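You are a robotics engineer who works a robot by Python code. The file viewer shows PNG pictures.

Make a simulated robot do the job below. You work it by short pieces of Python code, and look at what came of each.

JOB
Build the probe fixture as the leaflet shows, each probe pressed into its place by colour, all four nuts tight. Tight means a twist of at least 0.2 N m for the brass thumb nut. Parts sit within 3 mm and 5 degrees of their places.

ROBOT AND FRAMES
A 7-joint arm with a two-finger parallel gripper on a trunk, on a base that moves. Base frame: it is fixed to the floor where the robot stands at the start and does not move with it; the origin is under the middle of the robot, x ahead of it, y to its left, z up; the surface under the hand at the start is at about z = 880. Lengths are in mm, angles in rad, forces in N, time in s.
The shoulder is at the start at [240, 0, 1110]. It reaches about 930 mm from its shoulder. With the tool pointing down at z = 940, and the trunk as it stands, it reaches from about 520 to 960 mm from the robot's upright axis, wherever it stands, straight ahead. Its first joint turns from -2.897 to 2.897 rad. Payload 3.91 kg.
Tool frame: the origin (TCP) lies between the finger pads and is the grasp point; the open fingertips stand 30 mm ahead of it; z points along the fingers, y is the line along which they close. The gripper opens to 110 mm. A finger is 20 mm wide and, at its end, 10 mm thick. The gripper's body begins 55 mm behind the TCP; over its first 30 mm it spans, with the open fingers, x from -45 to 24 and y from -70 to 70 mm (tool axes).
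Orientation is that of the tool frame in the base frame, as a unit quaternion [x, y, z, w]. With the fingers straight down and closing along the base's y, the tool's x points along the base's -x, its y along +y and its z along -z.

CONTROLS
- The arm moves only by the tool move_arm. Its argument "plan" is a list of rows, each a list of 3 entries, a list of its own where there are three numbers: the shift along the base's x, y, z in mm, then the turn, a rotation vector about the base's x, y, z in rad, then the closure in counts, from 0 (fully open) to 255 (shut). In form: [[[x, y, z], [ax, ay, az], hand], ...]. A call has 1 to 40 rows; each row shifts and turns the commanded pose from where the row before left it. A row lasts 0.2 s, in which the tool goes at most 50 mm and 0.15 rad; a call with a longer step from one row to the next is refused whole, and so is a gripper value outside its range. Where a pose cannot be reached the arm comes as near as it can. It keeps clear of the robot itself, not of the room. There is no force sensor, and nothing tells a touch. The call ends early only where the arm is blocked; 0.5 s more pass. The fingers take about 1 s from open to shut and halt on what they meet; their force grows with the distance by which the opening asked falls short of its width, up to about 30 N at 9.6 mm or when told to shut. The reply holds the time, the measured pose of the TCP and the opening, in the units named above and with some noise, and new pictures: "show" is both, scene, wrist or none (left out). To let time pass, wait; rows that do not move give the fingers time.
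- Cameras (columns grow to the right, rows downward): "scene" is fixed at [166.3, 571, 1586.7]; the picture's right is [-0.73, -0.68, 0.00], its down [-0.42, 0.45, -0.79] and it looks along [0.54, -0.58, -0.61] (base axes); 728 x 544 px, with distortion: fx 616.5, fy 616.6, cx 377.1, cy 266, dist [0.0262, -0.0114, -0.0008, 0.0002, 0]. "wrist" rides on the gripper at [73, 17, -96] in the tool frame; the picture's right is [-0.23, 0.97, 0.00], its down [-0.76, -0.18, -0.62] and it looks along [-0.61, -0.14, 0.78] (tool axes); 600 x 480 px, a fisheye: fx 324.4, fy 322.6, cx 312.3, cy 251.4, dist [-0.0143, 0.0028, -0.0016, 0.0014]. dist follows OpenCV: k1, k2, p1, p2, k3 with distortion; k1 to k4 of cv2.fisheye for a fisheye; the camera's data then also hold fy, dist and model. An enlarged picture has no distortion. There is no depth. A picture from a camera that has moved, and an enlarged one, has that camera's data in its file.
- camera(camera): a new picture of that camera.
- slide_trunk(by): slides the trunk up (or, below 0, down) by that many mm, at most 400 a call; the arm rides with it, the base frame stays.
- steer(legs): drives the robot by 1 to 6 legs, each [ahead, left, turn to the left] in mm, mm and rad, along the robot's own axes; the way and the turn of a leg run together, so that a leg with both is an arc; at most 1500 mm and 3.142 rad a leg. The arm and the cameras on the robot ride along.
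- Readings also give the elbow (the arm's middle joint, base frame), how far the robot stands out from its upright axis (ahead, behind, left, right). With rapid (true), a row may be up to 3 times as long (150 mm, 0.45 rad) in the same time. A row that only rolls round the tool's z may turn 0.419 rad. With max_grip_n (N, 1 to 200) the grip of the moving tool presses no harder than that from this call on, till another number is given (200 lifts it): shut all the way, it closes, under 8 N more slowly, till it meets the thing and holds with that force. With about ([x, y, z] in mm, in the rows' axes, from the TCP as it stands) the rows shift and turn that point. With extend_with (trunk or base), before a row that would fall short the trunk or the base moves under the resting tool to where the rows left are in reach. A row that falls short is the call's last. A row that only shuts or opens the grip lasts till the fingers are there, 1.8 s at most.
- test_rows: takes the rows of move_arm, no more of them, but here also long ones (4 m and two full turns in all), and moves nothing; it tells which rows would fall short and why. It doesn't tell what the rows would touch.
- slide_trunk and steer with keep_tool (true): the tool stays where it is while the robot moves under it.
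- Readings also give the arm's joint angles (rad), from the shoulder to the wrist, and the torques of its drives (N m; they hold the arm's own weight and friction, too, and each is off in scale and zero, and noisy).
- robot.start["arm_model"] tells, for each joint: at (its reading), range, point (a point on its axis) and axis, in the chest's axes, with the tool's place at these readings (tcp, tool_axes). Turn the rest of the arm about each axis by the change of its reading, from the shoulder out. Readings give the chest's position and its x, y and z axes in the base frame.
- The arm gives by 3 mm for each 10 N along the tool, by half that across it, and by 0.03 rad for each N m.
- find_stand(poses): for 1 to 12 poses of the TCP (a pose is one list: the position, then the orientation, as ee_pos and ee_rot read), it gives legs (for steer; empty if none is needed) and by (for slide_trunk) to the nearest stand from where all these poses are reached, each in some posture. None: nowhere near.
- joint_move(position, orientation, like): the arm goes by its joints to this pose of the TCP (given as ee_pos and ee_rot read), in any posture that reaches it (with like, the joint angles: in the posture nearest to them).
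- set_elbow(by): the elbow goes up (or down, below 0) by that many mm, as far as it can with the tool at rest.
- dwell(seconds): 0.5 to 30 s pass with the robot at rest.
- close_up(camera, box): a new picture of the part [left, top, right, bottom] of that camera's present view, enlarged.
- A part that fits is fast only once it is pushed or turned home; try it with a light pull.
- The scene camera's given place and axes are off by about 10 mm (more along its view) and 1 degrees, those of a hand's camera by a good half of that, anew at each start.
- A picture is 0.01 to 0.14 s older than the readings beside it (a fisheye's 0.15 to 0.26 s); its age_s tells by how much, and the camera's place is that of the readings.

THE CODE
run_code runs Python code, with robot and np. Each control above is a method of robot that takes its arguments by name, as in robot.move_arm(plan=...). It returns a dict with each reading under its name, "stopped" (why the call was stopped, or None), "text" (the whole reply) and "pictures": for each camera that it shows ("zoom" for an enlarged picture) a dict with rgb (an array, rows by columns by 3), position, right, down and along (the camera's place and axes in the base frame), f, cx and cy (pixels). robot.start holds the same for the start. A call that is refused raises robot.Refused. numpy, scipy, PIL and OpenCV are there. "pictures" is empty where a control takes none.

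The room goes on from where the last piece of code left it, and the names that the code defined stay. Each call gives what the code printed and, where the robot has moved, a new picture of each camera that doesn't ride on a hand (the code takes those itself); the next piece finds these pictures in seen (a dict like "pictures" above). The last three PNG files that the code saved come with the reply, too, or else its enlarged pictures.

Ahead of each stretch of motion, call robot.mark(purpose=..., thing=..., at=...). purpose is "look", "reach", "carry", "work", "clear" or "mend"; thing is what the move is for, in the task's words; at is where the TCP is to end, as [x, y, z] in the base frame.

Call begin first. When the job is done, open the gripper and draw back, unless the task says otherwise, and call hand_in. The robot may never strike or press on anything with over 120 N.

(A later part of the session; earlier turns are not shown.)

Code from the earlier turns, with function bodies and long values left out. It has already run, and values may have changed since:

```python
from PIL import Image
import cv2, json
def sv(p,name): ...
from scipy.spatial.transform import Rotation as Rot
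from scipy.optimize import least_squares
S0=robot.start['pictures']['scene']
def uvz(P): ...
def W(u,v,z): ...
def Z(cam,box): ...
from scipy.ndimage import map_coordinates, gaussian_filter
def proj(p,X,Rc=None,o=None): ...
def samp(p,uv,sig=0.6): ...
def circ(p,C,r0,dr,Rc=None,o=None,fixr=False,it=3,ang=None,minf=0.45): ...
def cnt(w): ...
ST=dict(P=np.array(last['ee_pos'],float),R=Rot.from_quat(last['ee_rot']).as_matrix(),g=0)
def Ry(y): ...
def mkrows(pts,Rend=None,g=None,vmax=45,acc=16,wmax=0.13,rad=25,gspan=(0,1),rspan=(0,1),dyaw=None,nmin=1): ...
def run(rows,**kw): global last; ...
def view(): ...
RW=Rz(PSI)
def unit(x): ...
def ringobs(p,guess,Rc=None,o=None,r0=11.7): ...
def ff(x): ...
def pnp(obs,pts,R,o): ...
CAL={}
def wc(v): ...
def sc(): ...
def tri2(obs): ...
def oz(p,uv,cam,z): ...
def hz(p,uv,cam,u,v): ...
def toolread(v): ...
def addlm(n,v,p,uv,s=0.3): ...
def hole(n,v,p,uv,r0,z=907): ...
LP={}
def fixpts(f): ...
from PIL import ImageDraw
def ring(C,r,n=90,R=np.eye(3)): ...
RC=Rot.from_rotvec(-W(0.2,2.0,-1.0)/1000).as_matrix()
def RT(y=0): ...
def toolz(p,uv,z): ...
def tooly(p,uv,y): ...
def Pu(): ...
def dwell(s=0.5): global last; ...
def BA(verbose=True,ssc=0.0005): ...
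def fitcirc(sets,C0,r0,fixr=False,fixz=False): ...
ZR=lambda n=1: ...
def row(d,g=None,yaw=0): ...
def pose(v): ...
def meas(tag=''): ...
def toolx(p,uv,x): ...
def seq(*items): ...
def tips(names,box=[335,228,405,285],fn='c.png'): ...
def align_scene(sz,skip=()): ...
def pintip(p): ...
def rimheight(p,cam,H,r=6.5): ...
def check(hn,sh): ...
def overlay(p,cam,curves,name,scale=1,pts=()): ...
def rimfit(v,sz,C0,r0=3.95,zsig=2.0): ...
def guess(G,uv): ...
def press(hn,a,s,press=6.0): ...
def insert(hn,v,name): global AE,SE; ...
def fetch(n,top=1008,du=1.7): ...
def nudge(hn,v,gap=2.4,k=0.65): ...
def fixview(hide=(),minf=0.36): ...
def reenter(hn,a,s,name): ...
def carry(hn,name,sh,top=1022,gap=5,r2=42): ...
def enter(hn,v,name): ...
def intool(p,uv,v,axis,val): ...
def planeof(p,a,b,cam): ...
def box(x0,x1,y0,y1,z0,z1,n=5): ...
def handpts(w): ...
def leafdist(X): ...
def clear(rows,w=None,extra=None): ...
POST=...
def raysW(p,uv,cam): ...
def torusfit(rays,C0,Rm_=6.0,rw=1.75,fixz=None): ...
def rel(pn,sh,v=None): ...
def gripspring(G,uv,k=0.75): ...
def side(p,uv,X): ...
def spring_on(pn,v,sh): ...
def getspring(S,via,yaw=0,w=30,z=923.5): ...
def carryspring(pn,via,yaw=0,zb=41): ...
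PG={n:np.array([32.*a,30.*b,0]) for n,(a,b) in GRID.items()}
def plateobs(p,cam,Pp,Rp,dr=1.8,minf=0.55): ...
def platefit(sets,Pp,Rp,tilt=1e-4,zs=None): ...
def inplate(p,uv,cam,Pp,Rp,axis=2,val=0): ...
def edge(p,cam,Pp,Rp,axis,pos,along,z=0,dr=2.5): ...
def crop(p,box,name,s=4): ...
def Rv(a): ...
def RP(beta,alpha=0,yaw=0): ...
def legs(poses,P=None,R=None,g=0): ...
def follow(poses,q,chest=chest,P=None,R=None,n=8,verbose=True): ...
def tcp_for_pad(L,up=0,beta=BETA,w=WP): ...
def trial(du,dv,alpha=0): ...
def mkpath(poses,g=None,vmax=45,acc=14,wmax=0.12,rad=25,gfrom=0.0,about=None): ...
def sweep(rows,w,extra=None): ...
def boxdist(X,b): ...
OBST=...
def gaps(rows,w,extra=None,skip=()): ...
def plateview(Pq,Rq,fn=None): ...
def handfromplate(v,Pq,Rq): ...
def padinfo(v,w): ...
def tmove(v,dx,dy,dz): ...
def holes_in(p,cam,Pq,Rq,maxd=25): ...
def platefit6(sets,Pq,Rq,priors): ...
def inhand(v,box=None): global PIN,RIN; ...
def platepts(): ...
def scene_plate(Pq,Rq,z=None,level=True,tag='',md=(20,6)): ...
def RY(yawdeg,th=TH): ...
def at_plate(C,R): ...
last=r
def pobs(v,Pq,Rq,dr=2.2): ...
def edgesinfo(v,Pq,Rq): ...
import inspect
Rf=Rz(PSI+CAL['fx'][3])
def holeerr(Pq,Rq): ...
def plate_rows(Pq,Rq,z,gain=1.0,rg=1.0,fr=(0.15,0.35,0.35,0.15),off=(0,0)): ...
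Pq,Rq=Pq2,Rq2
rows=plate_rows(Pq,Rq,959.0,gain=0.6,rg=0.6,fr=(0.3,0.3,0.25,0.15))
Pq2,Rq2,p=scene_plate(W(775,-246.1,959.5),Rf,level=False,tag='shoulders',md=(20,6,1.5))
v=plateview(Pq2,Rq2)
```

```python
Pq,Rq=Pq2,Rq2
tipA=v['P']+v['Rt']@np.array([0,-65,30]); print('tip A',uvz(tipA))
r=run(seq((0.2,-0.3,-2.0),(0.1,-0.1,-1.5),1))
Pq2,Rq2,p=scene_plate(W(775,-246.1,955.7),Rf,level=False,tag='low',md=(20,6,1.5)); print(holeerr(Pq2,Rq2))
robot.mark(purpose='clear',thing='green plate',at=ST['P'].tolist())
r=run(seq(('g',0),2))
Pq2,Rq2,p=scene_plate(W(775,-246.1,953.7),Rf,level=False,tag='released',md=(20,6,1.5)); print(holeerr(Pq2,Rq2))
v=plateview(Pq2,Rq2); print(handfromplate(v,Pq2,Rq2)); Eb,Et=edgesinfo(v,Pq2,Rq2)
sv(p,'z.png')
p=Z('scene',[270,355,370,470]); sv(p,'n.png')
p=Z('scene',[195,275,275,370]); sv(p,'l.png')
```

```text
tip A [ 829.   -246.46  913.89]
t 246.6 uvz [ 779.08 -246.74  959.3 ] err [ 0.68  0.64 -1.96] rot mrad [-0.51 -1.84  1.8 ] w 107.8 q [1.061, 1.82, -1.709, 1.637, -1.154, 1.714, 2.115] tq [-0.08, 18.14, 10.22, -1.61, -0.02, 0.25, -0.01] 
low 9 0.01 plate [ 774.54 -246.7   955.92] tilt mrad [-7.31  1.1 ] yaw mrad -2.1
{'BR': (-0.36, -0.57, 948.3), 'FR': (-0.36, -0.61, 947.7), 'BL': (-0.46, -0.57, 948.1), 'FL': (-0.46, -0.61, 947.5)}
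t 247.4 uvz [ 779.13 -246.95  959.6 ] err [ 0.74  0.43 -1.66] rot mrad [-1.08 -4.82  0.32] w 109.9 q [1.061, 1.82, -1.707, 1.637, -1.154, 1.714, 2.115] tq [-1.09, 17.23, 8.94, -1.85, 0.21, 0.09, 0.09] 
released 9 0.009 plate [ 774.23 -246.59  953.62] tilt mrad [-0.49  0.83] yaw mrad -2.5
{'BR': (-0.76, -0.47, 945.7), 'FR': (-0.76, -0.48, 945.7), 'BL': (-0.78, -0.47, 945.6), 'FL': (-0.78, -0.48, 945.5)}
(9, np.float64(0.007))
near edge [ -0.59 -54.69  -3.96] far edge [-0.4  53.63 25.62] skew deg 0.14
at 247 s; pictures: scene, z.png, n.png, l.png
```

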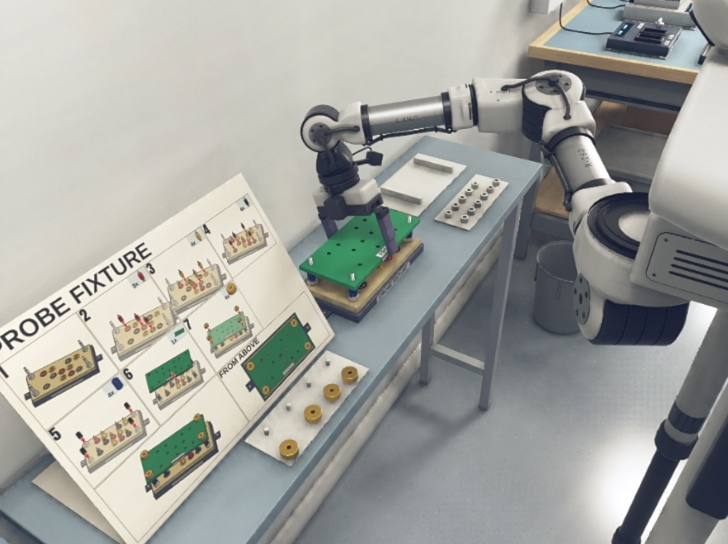

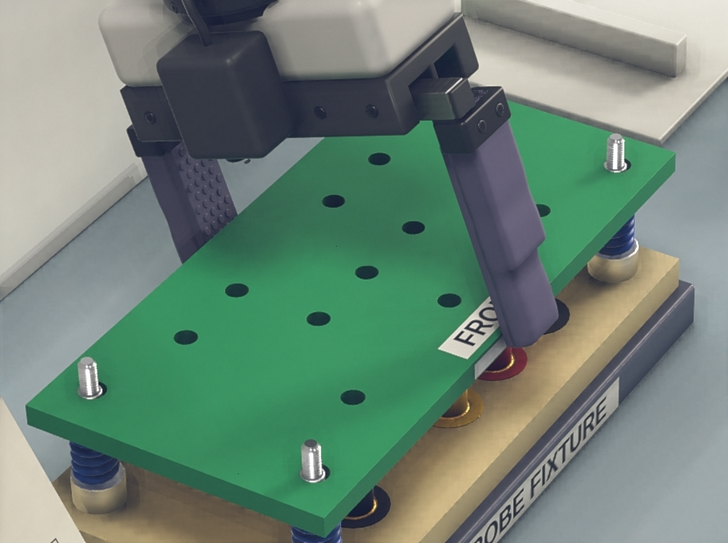

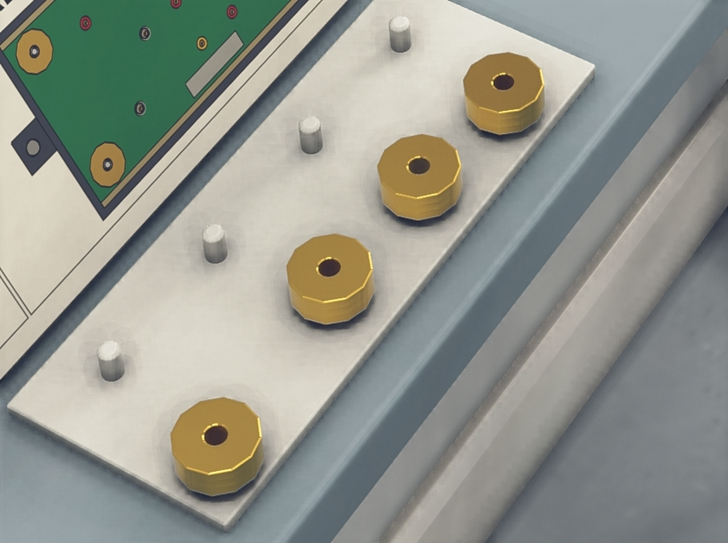

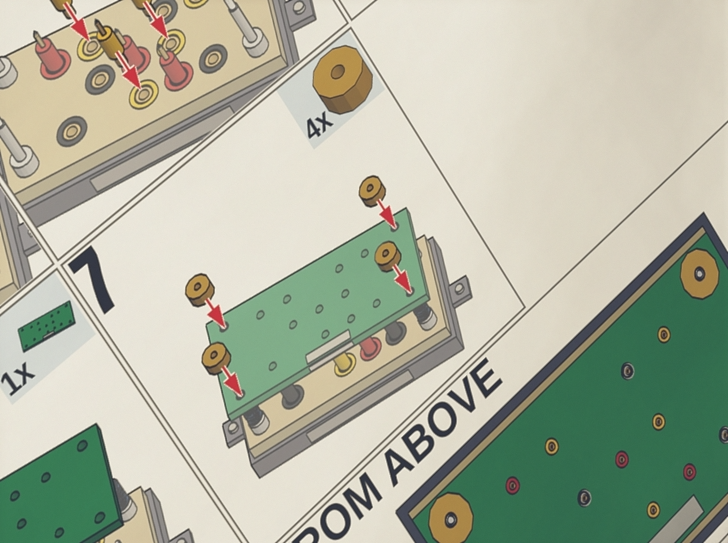

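```python
Pq,Rq=Pq2,Rq2; PLATE=(Pq.copy(),Rq.copy())
print({k:uvz(LP[k]) for k in ['n1','n2','n3','n4']})
p=Z('scene',[130,400,230,510]); sv(p,'l.png')
a=proj(S0,LP['n1'],*sc())[0]; p=Z('scene',[a[0]-40,a[1]-20,a[0]+20,a[1]+35]); sv(p,'n.png'); print(p['f'],p['rgb'].shape)
r=robot.camera(camera='wrist'); print({k:v for k,v in r.items() if k!='pictures'})
```

```text
{'n1': array([654.62, -12.75, 899.33]), 'n2': array([658.9 ,  29.19, 899.07]), 'n3': array([660.17,  75.19, 899.19]), 'n4': array([653.57, 139.84, 899.67])}
6100.7 (543, 728, 3)
{'stopped': None, 'text': 'taken', 'taken': ''}
at 247 s; pictures: l.png, n.png
```

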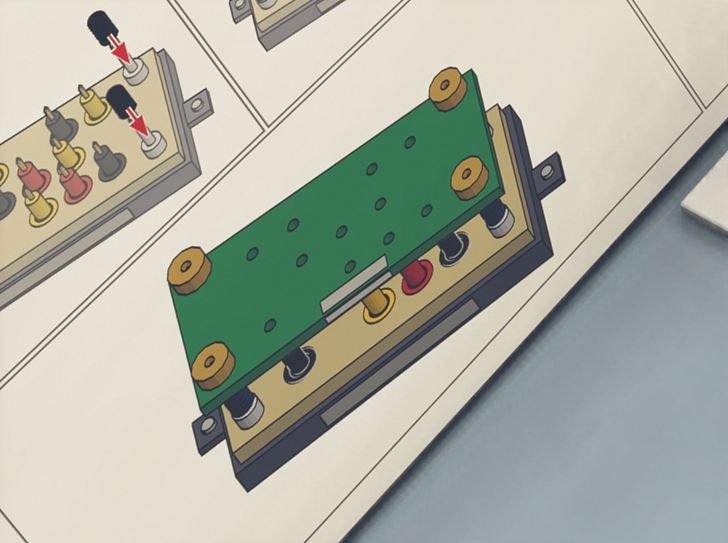

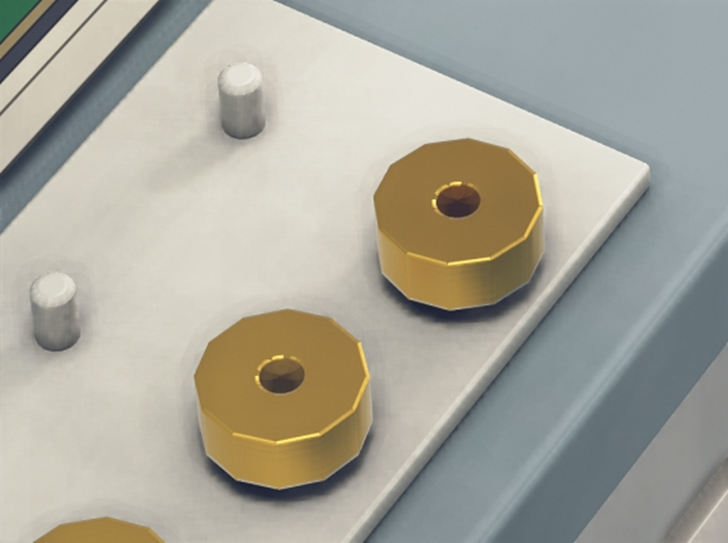

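```python
from scipy.spatial import ConvexHull
def nutverts(u,v,z,R,phi,h,Rn=None):
    a=phi+np.arange(12)*np.pi/6; L=np.r_[np.c_[R*np.cos(a),R*np.sin(a),0*a],np.c_[R*np.cos(a),R*np.sin(a),0*a-h]]
    if Rn is not None: L=L@Rn.T
    return (L+[u,v,z])@RW.T
def hulld(V,pts):
    E=ConvexHull(V).equations; return (pts@E[:,:2].T+E[:,2]).max(1)
def brass(p):
    I=p['rgb'].astype(float); return (I[...,0]-I[...,2])/(I[...,0]+I[...,2]+20)
def contour(F,thr,seed,up=3):
    Fu=cv2.resize(cv2.GaussianBlur(F,(0,0),0.7),None,fx=up,fy=up,interpolation=cv2.INTER_CUBIC); m=(Fu>thr).astype(np.uint8)
    cs,_=cv2.findContours(m,cv2.RETR_EXTERNAL,cv2.CHAIN_APPROX_NONE)
    c=max(cs,key=lambda c:cv2.pointPolygonTest(c,(float(seed[0]*up),float(seed[1]*up)),True))
    return (c[:,0,:]+0.5)/up-0.5
def scz(X,hw=40):
    a=proj(S0,X,*sc())[0]; p=Z('scene',[a[0]-hw,a[1]-hw*0.75,a[0]+hw,a[1]+hw*0.75]); p['cx']+=0.4*p['f']/3300; p['cy']+=0.3*p['f']/3300; return p
NUT={}
for n in ['n1','n2','n3','n4']:
    p=scz(LP[n]); F=brass(p); s=proj(p,LP[n]+W(6,0,0),*sc())[0]; c=contour(F,0.22,s)[::3]; X=uvz(LP[n]); best=None
    for ph in np.radians([0,10,20]):
        f=lambda x:hulld(proj(p,nutverts(x[0],x[1],899.2,x[2],x[3],x[4]),*sc()),c)
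        s_=least_squares(f,[X[0],X[1],14.5,ph,12],loss='cauchy',f_scale=0.5)
        if best is None or s_.cost<best.cost: best=s_
    x=best.x; NUT[n]=x; print(n,x[:3],'phi',round(np.degrees(x[3])%30,1),'h',round(x[4],2),'rms',np.sqrt(np.mean(best.fun**2)).round(2),'AF',round(2*x[2]*np.cos(np.pi/12),2), 'bore',[(uvz(o[0]),round(o[1],2)) for o in [circ(p,W(x[0],x[1],899.2),3.6,1.2,*sc())] if o])
V=nutverts(x[0],x[1],899.2,x[2],x[3],x[4]); overlay(p,sc(),[],'n.png',2,[(X,'red') for X in V])
```

```text
n1 [654.74 -12.77  12.79] phi 25.0 h 9.65 rms 9.17 AF 24.71 bore [(array([654.79, -12.81, 899.2 ]), np.float64(3.33))]
n2 [658.77  29.21  12.84] phi 29.4 h 9.55 rms 1.94 AF 24.81 bore [(array([658.83,  29.15, 899.2 ]), np.float64(3.34))]
n3 [660.01  75.27  12.9 ] phi 27.0 h 9.44 rms 1.57 AF 24.91 bore [(array([660.08,  75.19, 899.2 ]), np.float64(3.34))]
n4 [653.56 139.61  12.91] phi 27.6 h 9.13 rms 10.73 AF 24.93 bore [(array([653.61, 139.53, 899.2 ]), np.float64(3.35))]
at 247 s; pictures: n.png
```

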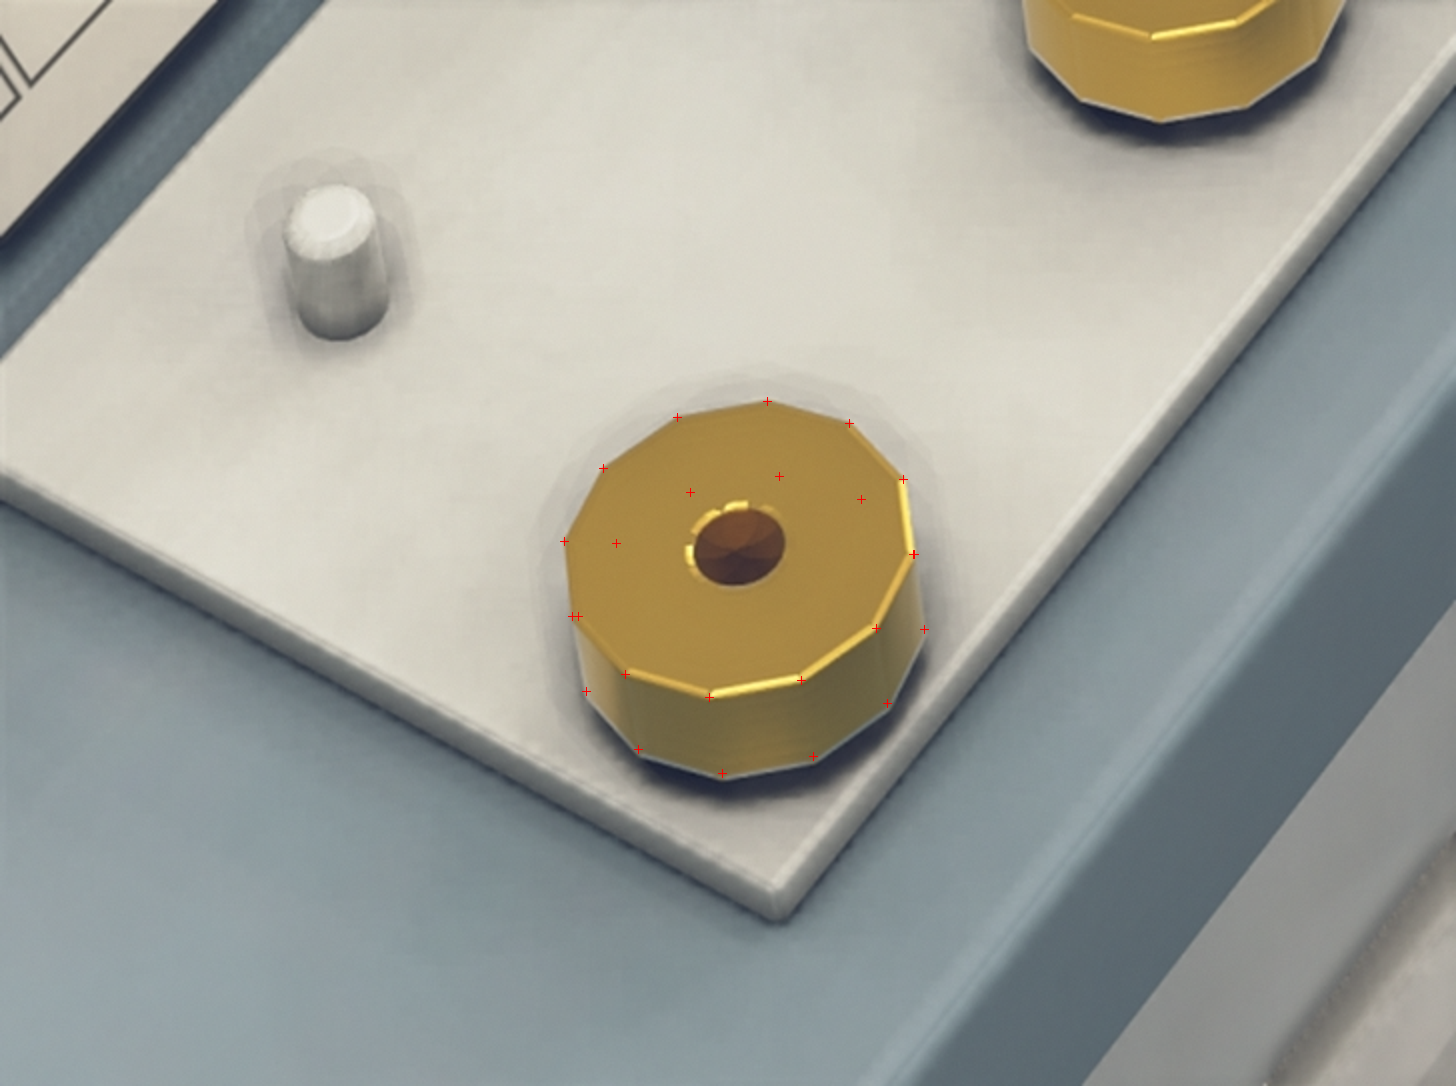

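```python
E=uvz(Pq+Rq@np.array([56,0,-8])); print('E',E)
Rm_=v['Rt']; th0=np.degrees(np.arccos(-Rm_[2,2])); bias=Pu()-uvz(v['P']); print(th0,bias,uvz(Rm_[:,0]),uvz(Rm_[:,1]))
def wd(th,g,s,b=1):
    Rr=Rot.from_rotvec(W(0,1,0)*np.radians(th-th0)).as_matrix()
    return (E-uvz(Rr@Rm_@np.array([-0.6,-55+g,30-s]))+bias*b,Rr@ST['R'])
print(wd(th0,0.3,34)[0],Pu())
d=np.radians
def yawof(R): 
    Q=R@RT(0).T; return np.degrees(np.arctan2(Q[1,0],Q[0,0]))
print(yawof(ST['R']))
rows1=mkpath([wd(th0,1.0,25)],vmax=5,acc=4)
sav={k:(x.copy() if hasattr(x,'copy') else x) for k,x in ST.items()}
def pretend(rows):
    for s,w,g in rows: ST['P']=ST['P']+np.array(s); ST['R']=Rot.from_rotvec(w).as_matrix()@ST['R']; ST['g']=g
pretend(rows1)
x=NUT['n1']; y1=-50.0
poses=[wd(17,4,15),wd(10,5.5,-8),(np.array([776,-244,1018.]),RT(d(-262))),(np.array([745,-215,1022.]),RT(d(-215))),(np.array([705,-160,1020.]),RT(d(-160))),(np.array([672,-85,1005.]),RT(d(-105))),(np.array([x[0]+1,x[1]-10,975.]),RT(d(-62))),(np.array([x[0],x[1],946.]),RT(d(y1)))]
rows2=mkpath(poses,g=cnt(38),vmax=45,acc=9,wmax=0.145,rad=8,gfrom=0.4); print(len(rows1),len(rows2))
print(clear(rows2),gaps(rows2[:16],110,skip=('plate',)),gaps(rows2[16:],60,skip=('plate',)))
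# plate clearance
X=sweep(rows2[:14],110,None); print([round(float(boxdist(Y.reshape(-1,3),(718.2,830.2,-361.6,-131.6,945.6,953.6))),1) for Y in X[::2]])
ST.update(sav)
print(robot.test_rows(plan=rows2)['text'])
```

```text
E [ 830.24 -246.73  945.65]
19.334043675596423 [ 1.07 -0.32  1.24] [-0. -1.  0.] [-0.94  0.01  0.33]
[ 778.37 -247.38  961.23] [ 778.39 -247.38  961.26]
167.52847318798374
3 40
[51.67 13.43] ({'fixture': 10.7, 'probes': -9.1, 'pBR': 38.9, 'wall': 23.4}, 98.7) ({'table': -19.8, 'fixture': 10.8, 'probes': -16.5, 'pFL': -7.5, 'pBL': 27.7, 'wall': 25.1}, -6.4)
[-3.8, -3.2, -3.8, -2.5, -2.3, 1.3, 3.8, 5.2, 6.6, 4.8, 4.2, 5.4, 6.7, 7.9, 9.2, 10.5, 11.9, 13.2, 14.2, 14.7, 15.2]
every row is in reach
at 247 s; pictures: scene
```

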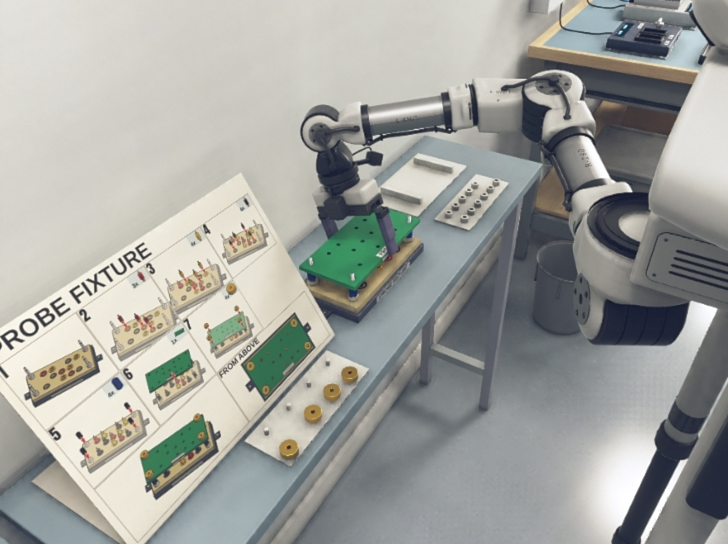

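```python
print(RW.T@RT(0)); print(RW.T@ST['R']); print(RC, RW)
```

```text
[[-0.21  0.92  0.33]
 [ 0.98  0.2   0.07]
 [-0.    0.34 -0.94]]
[[-0.01 -0.94 -0.34]
 [-1.    0.01  0.  ]
 [ 0.    0.34 -0.94]]
[[ 1. -0. -0.]
 [ 0.  1. -0.]
 [ 0.  0.  1.]] [[ 0.98 -0.22  0.  ]
 [ 0.22  0.98  0.  ]
 [ 0.    0.    1.  ]]
at 247 s; pictures: none, as the robot has not moved
```

```python
import types,dis
mine=set('n,f,Pq,Rq,p,v,Eb,Et,d,Pq2,Rq2,r,C0,off,bias,Ct,R0,poses,k,a,C,rows,q,H,X,Q,A,i,Rf,tipA,PLATE,NUT,F,s,c,best,ph,s_,x,V,E,Rm_,th0,rows1,sav,y1,rows2,brass,contour,hulld,scz,wd,pretend,yawof,holeerr'.split(','))
def gl(co):
    out={i.argval for i in dis.get_instructions(co) if i.opname=='LOAD_GLOBAL'}
    for c_ in co.co_consts:
        if isinstance(c_,types.CodeType): out|=gl(c_)
    return out
for nm,fn in list(globals().items()):
    if isinstance(fn,types.FunctionType) and fn.__globals__ is globals() and gl(fn.__code__)&mine: print(nm,gl(fn.__code__)&mine)
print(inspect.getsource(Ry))
R0=np.diag([-1.,1,-1]); print(RW.T@RT(0),yawof(ST['R']))
def handpts(w):
    an=np.linspace(0,2*np.pi,24,endpoint=False); cyl=lambda r,z:np.c_[r*np.cos(an),r*np.sin(an),0*an+z]
    fing=[box(-12,12,sg*w/2,sg*(w/2+16),-56,0,5) for sg in(-1,1)]+[box(-10,10,sg*w/2,sg*(w/2+11),0,30,7) for sg in(-1,1)]
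    return np.concatenate([box(-24,24,-54.5,54.5,-97,-55,9),box(-45,-24,-15,15,-95,-73),box(58,102,-4,38,-138,-86),box(30,60,0,30,-140,-115,3),*fing,cyl(46,-100),cyl(46,-130),cyl(50,-150),cyl(68,-165),cyl(68,-205)])
OBST['plate']=(718.2,830.2,-361.6,-131.6,945.6,953.6)
rad_=np.radians
pretend(rows1)
x=NUT['n1']
poses=[wd(17,4,15),wd(10,5.5,-8),(np.array([776,-244,1018.]),RT(rad_(-262))),(np.array([745,-215,1022.]),RT(rad_(-215))),(np.array([705,-160,1020.]),RT(rad_(-160))),(np.array([672,-85,1005.]),RT(rad_(-105))),(np.array([x[0]+1,x[1]-10,975.]),RT(rad_(-62))),(np.array([x[0],x[1],946.]),RT(rad_(y1)))]
```

```text
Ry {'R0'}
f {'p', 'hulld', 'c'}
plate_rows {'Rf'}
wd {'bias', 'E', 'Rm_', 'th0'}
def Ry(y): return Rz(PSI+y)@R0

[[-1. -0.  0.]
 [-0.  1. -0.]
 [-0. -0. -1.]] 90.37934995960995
at 247 s; pictures: none, as the robot has not moved
```

```python
rows2=mkpath(poses,g=cnt(38),vmax=45,acc=9,wmax=0.145,rad=8,gfrom=0.4); print(len(rows1),len(rows2))
print(clear(rows2),gaps(rows2,110),gaps(rows2,38))
X=sweep(rows2[:14],110,None); print([round(float(boxdist(Y.reshape(-1,3),OBST['plate'])),1) for Y in X[::2]])
ST.update(sav); print(Pu())
print(robot.test_rows(plan=rows2)['text'])
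```

```text
3 34
[50.36 13.42] ({'table': 36.0, 'plate': 2.5, 'fixture': 10.7, 'probes': 10.6, 'pFL': 13.2, 'pBL': 32.9, 'wall': 23.4}, 28.7) ({'table': 36.0, 'plate': -4.0, 'fixture': 22.6, 'probes': -11.8, 'pFL': 19.4, 'wall': 23.4}, 50.4)
[2.7, 2.7, 4.2, 4.5, 6.0, 7.8, 17.5, 30.0, 33.3, 35.1, 35.6, 36.0, 36.5, 37.0, 37.4, 37.9, 38.3, 38.2, 38.0, 37.8, 37.6]
[ 778.39 -247.38  961.26]
every row is in reach
at 247 s; pictures: scene
```

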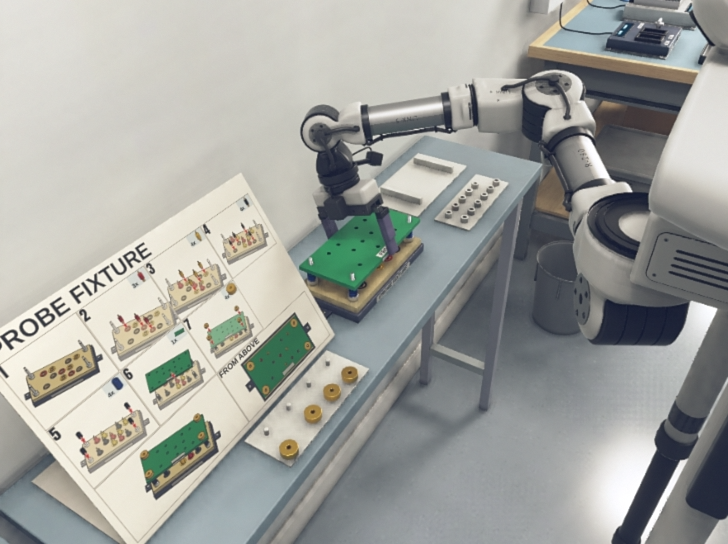

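```python
robot.mark(purpose='clear',thing='green plate',at=W(776,-244,1018).tolist())
r=run(rows1+seq(2))
Pq2,Rq2,p=scene_plate(Pq,Rq,level=False,tag='rest',md=(20,6,1.5))
v=plateview(Pq2,Rq2); print(handfromplate(v,Pq2,Rq2)); Eb,Et=edgesinfo(v,Pq2,Rq2); sv(p,'z.png')
```

```text
t 248.6 uvz [ 781.81 -246.42  967.7 ] err [-0.2   0.95 -1.79] rot mrad [-2.   -0.51  0.48] w 110.0 q [1.052, 1.831, -1.7, 1.621, -1.143, 1.726, 2.112] tq [-0.44, 17.36, 9.23, -2.29, 0.19, 0.36, 0.06] 
rest 9 0.009 plate [ 774.25 -246.62  953.6 ] tilt mrad [-0.43  0.82] yaw mrad -2.3
(9, np.float64(0.013))
near edge [  0.31 -53.65   4.01] far edge [ 0.47 54.61 33.79] skew deg 0.13
at 249 s; pictures: scene, z.png
```

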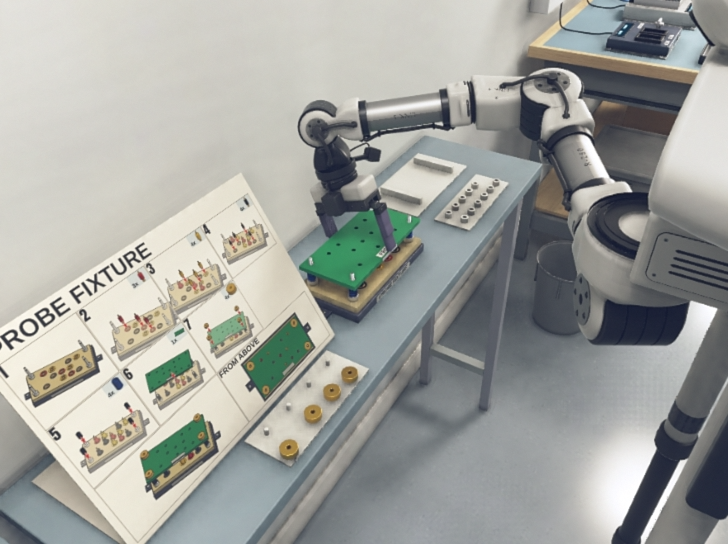

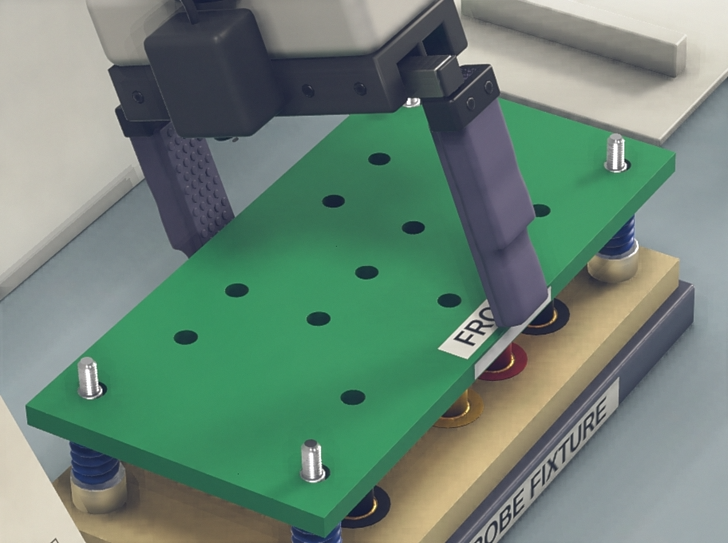

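```python
robot.mark(purpose='reach',thing='brass thumb nut',at=W(x[0],x[1],921).tolist())
r=run(rows2+seq(0)+[[[0,0,0],[0,0,0],cnt(38)]]*2)
v=view(); v['P'],v['Rt']=toolread(v); sv(v['full'],'w.png')
a=proj(v['full'],W(x[0],x[1],899.2),*wc(v))[0]; print(a)
pz=Z('wrist',[a[0]-70,a[1]-56,a[0]+70,a[1]+56]); sv(pz,'wz.png')
ps=scz(W(x[0],x[1],915),60); sv(ps,'z.png')
print({k:pz[k] for k in pz if k!='rgb'}); print({k:v['full'][k] for k in v['full'] if k!='rgb'})
```

```text
t 255.9 uvz [655.7  -13.02 943.4 ] err [ 0.96 -0.25 -2.6 ] rot mrad [-0.05  2.17 -1.85] w 37.6 q [0.862, 1.552, -1.457, 2.321, -1.506, 1.669, -0.803] tq [0.22, 12.43, 8.33, -0.78, -0.11, -0.09, 0.02] 
[323.61 181.21]
{'position': array([ 597.3,  187.6, 1040. ]), 'right': array([0.78, 0.63, 0.  ]), 'down': array([ 0.49, -0.61,  0.62]), 'along': array([ 0.39, -0.48, -0.78]), 'f': 1291.3, 'cx': 247.9, 'cy': 602.7, 'age_s': 0.245}
{'position': array([ 597.3,  187.6, 1040. ]), 'right': array([0.78, 0.63, 0.  ]), 'down': array([ 0.49, -0.61,  0.62]), 'along': array([ 0.39, -0.48, -0.78]), 'f': 324.4, 'cx': 312.3, 'cy': 251.4, 'fy': 322.6, 'dist': array([-0.01,  0.  , -0.  ,  0.  ]), 'model': 'fisheye', 'age_s': 0.245}
at 256 s; pictures: scene, w.png, wz.png, z.png
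```

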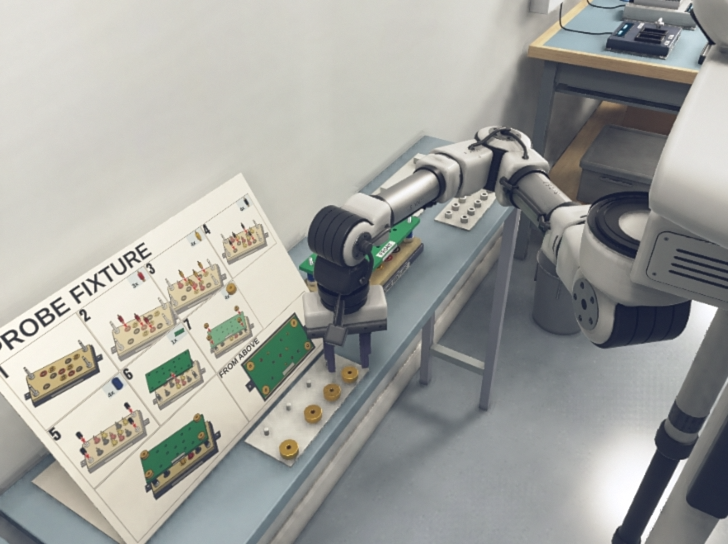

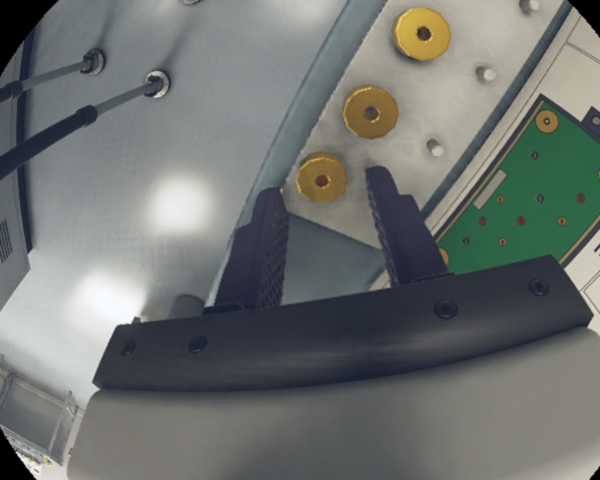

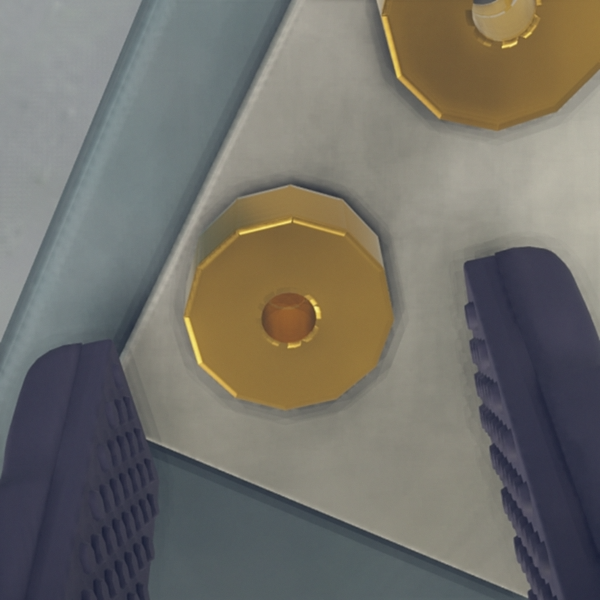

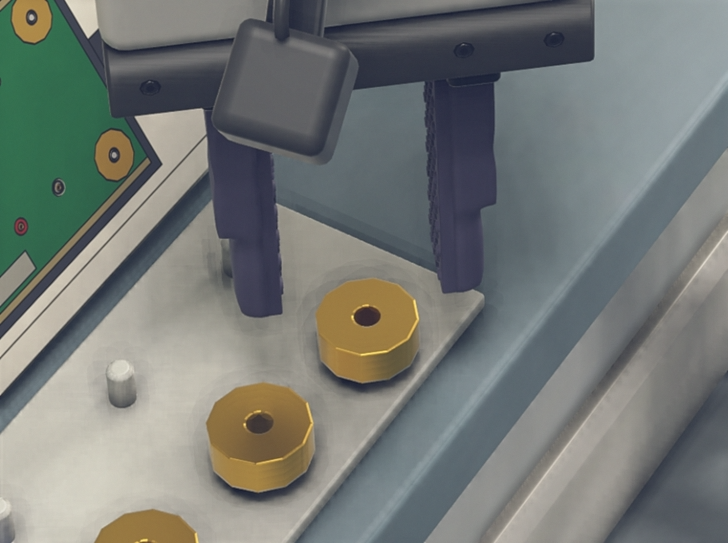

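```python
from scipy.ndimage import map_coordinates
def prism(C,Rn,phi,R=12.95,h=10.):
    "vertices of a nut: C centre of the top face, Rn columns = nut axes (z up)"
    a=phi+np.arange(12)*np.pi/6; L=np.r_[np.c_[R*np.cos(a),R*np.sin(a),0*a],np.c_[R*np.cos(a),R*np.sin(a),0*a-h]]; return C+L@Rn.T
def silfit(p,model,x0,srch=(12,5,3),prior=None,ok=None):
    "fit the silhouette; model(x) gives pixel vertices"
    I=cv2.GaussianBlur(p['rgb'].astype(np.float32),(0,0),1.0); B=I[...,0]-I[...,2]; x=np.array(x0,float)
    for sr in srch:
        V=model(x); hv=V[ConvexHull(V).vertices]; pts=[]
        for a,b in zip(hv,np.roll(hv,-1,0)):
            L=np.linalg.norm(b-a); nr=np.array([(b-a)[1],-(b-a)[0]])/L
            for t in (np.arange(max(1,int(L/4)))+0.5)/max(1,int(L/4)):
                s=np.arange(-sr-3,sr+3.01,0.25); Q=a+t*(b-a)+s[:,None]*nr
                if Q.min()<1 or Q[:,0].max()>B.shape[1]-2 or Q[:,1].max()>B.shape[0]-2: continue
                pr=map_coordinates(B,Q.T[::-1],order=1); g=-gaussian_filter(np.gradient(pr),2)*4; j=g.argmax()
                if j<8 or j>len(s)-9 or g[j]<4: continue
                w=np.clip(g-0.6*g[j],0,None)*(np.abs(np.arange(len(s))-j)<10); q=(Q*w[:,None]).sum(0)/w.sum()
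                if ok is None or ok(q,nr,I): pts.append(q)
        pts=np.array(pts)
        if len(pts)<12: return None
        s_=least_squares(lambda x:np.r_[hulld(model(x),pts),[] if prior is None else prior(x)],x,loss='cauchy',f_scale=0.4 if sr<6 else 1.5,x_scale='jac'); x=s_.x
    res=hulld(model(x),pts); inl=np.abs(res)<0.8
    return x,int(inl.sum()),len(pts),round(float(np.sqrt(np.mean(res[inl]**2))),2),pts
TC=(CAL['R'],CAL['t']); UP=np.diag([1.,-1,-1])
def nutintool(pz,x0,Rn=UP,ok=None,srch=(25,12,5,3),show=None,prior=None):
    model=lambda x:proj(pz,prism(x[:3],Rn,x[3]),*TC); out=[silfit(pz,model,np.r_[x0,ph],srch,prior,ok) for ph in rad_([15,5,25])]
    o=max([o for o in out if o],key=lambda o:o[1]); 
    if show:
        im=Image.fromarray(pz['rgb']); dr=ImageDraw.Draw(im)
        for q in o[4]: dr.point(tuple(q),fill='cyan')
        for q in model(o[0]): dr.ellipse([q[0]-1.5,q[1]-1.5,q[0]+1.5,q[1]+1.5],outline='red')
        im.save(show)
    print('nut in tool',o[0][:3],'flat off deg',round(np.degrees(o[0][3])%30-15,1),o[1:4]); return o[0]
x0=v['Rt'].T@(W(x[0],x[1],899.2)-v['P']); print(x0)
xn=nutintool(pz,x0,show='wz.png'); print('world',uvz(v['P']+v['Rt']@xn[:3]))
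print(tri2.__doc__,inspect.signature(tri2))
a=proj(pz,xn[:3],*TC)[0]; print(oz(pz,[a],wc(v),899.2))
```

```text
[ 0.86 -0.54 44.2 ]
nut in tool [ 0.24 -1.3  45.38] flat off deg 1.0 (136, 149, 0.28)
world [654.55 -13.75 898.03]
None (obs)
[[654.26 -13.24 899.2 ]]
at 256 s; pictures: wz.png
```

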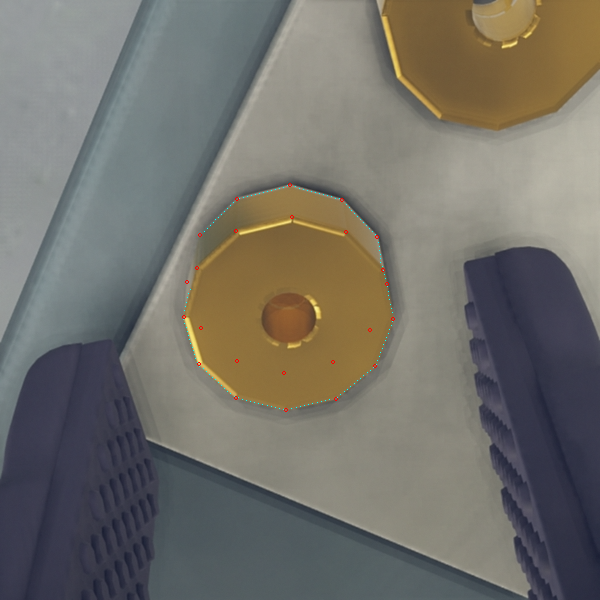

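```python
def wnut(x0,hw=58):
    global last
    v=view(); v['P'],v['Rt']=toolread(v); a=proj(v['full'],np.array(x0)+[0,0,4],*TC)[0]
    return v,Z('wrist',[a[0]-hw,a[1]-hw*0.8,a[0]+hw,a[1]+hw*0.8])
dd=np.array(tmove(v,0.4,-1.0,23.3))
r=run(seq(tuple(dd*[0.5,0.5,0.2]),tuple(dd*[0.5,0.5,0.35]),tuple(dd*[0,0,0.3]),tuple(dd*[0,0,0.15]),2))
v,pz=wnut([0,0,22]); xn=nutintool(pz,[0,0,22],show='wz.png'); print('world',uvz(v['P']+v['Rt']@xn[:3]))
ps=scz(W(x[0],x[1],900),45); sv(ps,'z.png')
```

```text
t 257.2 uvz [654.23 -12.29 921.3 ] err [ 0.51  0.86 -1.4 ] rot mrad [ 0.63 -0.58 -4.39] w 37.6 q [0.867, 1.527, -1.518, 2.334, -1.566, 1.641, -0.798] tq [-0.74, 12.59, 8.48, 0.05, -0.03, -0.08, 0.07] 
nut in tool [-0.72  0.23 22.32] flat off deg 0.6 (180, 217, 0.35)
world [654.89 -12.71 898.98]
at 257 s; pictures: scene, wz.png, z.png
```

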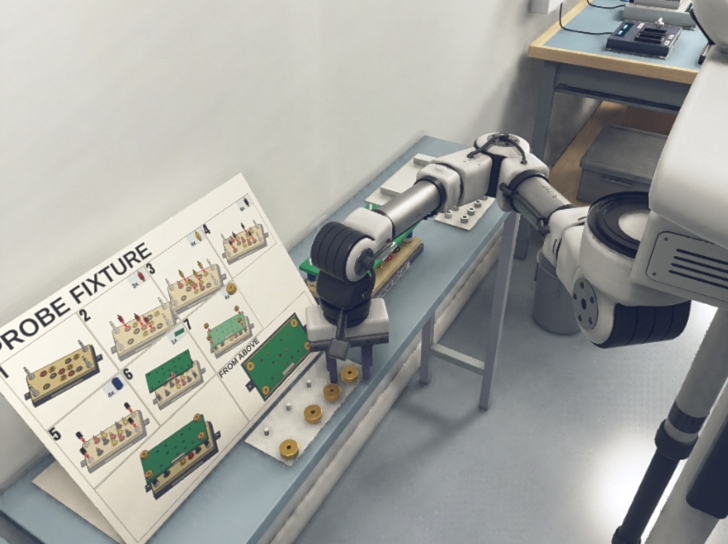

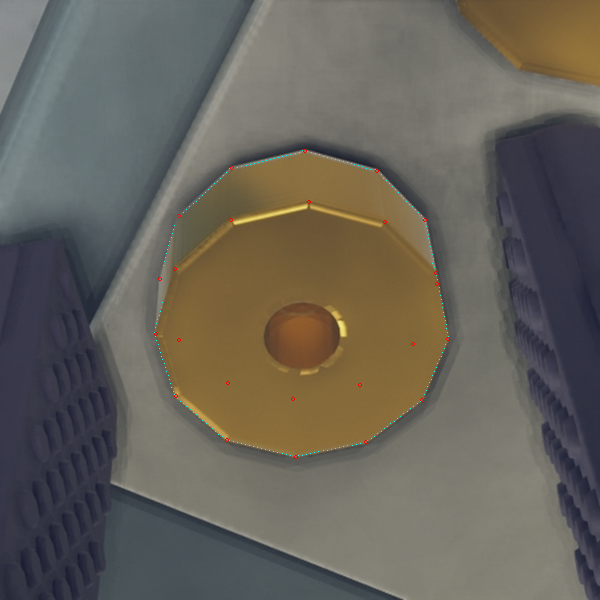

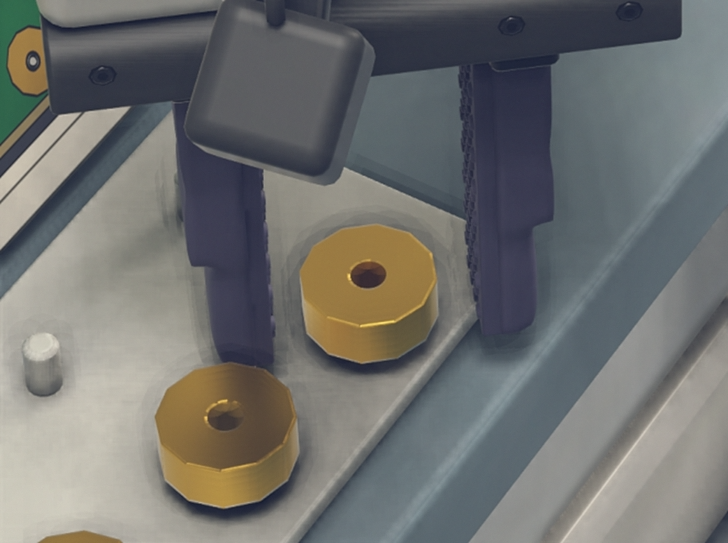

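```python
r=run(seq(tmove(v,-0.5,0.1,0),('g',255)))
robot.mark(purpose='carry',thing='brass thumb nut',at=(POST['FL']+np.array([0,0,88.])).tolist())
r=run(seq((0,0,4),(0,0,8),(0,0,8),(0,0,4),2))
v,pz=wnut([0,0,22]); xn=nutintool(pz,[0,0,22],show='wz.png'); print('world',uvz(v['P']+v['Rt']@xn[:3]))
ps=scz(W(x[0],x[1],910),45); sv(ps,'z.png')
```

```text
t 258.1 uvz [654.93 -12.34 920.4 ] err [ 0.82  1.13 -2.3 ] rot mrad [ 0.63 -0.58 -4.39] w 25.0 q [0.869, 1.527, -1.518, 2.33, -1.566, 1.641, -0.801] tq [-0.58, 12.95, 8.19, -0.02, 0.01, -0.04, 0.04] 
t 259.4 uvz [653.79 -12.39 945.2 ] err [-0.32  1.07 -1.5 ] rot mrad [ 0.63 -0.58 -4.39] w 25.0 q [0.866, 1.557, -1.456, 2.327, -1.503, 1.665, -0.799] tq [-0.99, 12.51, 8.37, -0.45, -0.09, -0.06, 0.03] 
nut in tool [-0.61 -0.07 22.3 ] flat off deg 0.6 (150, 213, 0.32)
world [654.17 -12.94 922.9 ]
at 259 s; pictures: scene, wz.png, z.png
```

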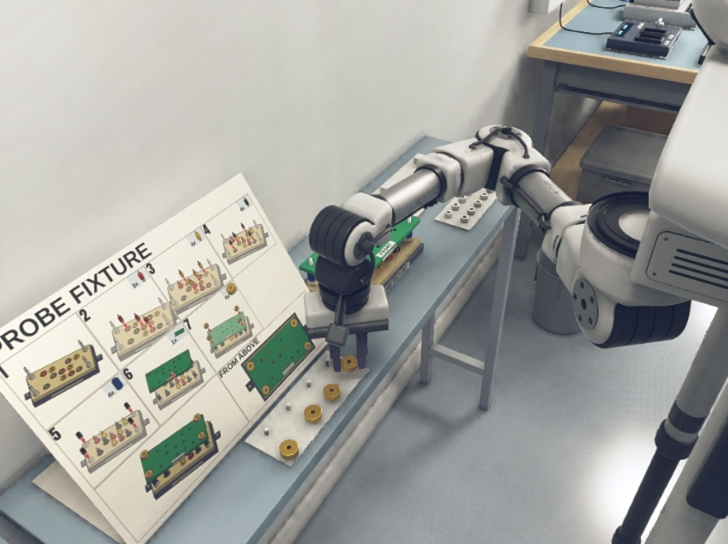

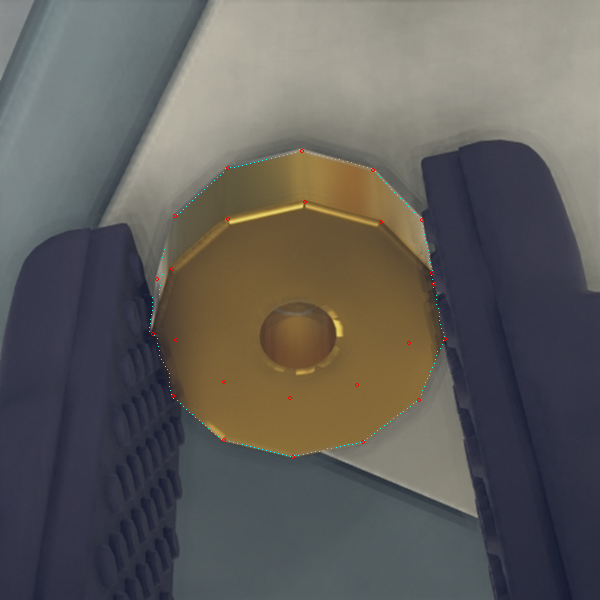

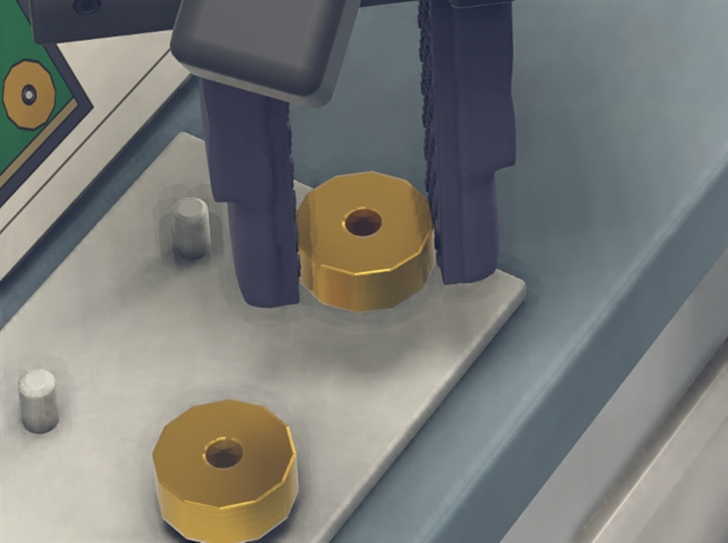

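```python
XN=xn.copy()
sv(v['full'],'w.png')
pw=Z('wrist',[300,20,480,164]); sv(pw,'wz.png')
ps=scz(W(680,20,885),45); sv(ps,'z.png')
```

```text
at 259 s; pictures: w.png, wz.png, z.png
```

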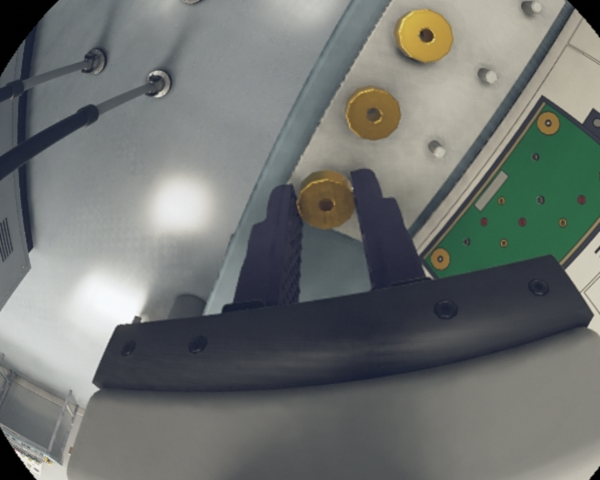

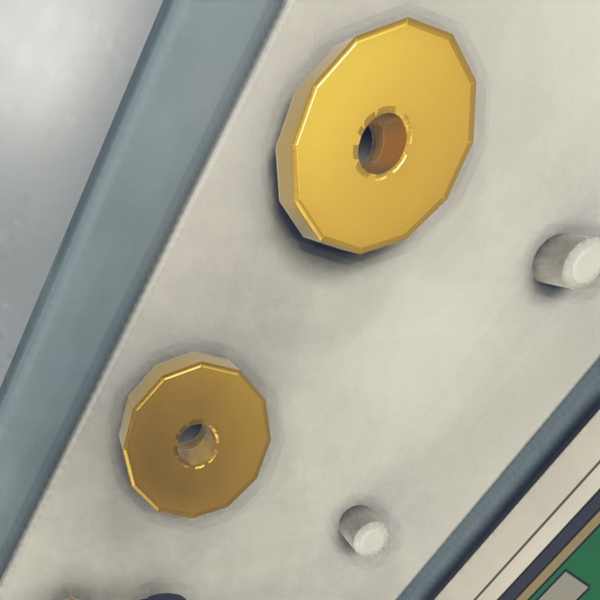

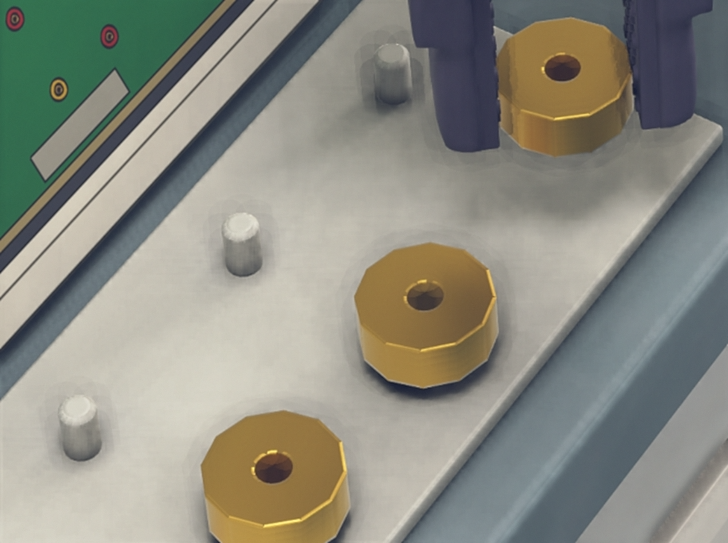

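```python
X,e=tri2([(ps,[241,226],sc()),(pw,[369,537],wc(v))]); print('peg top',X,e)
for z in [880,882,884,886,888]:
    print(z,'peg base front r',np.linalg.norm(oz(ps,[[243,275]],sc(),z)[0,:2]-X[:2]).round(2), 'peg r', np.linalg.norm(np.diff(oz(ps,[[224,258],[262,258]],sc(),z),axis=0))/2)
pb=Z('wrist',[355,98,393,130]); sv(pb,'wz.png')
c2=oz(pw,[[197,444]],wc(v),899.1)[0]; print(c2)
overlay(pb,wc(v),[(ring(W(c2[0],c2[1],z),3.3,90),col) for z,col in [(899.1,'red'),(889.1,'cyan'),(886.1,'lime'),(883.1,'magenta')]],'wz.png')
```

```text
peg top [700.24  28.87 894.1 ] [0.44, 0.44]
880 peg base front r 1.37 peg r 3.602346258062408
882 peg base front r 1.33 peg r 3.5922408891354887
884 peg base front r 2.81 peg r 3.5821355202086487
886 peg base front r 4.51 peg r 3.5720301512818073
888 peg base front r 6.25 peg r 3.561924782354861
[658.27  29.04 899.1 ]
at 259 s; pictures: wz.png
```

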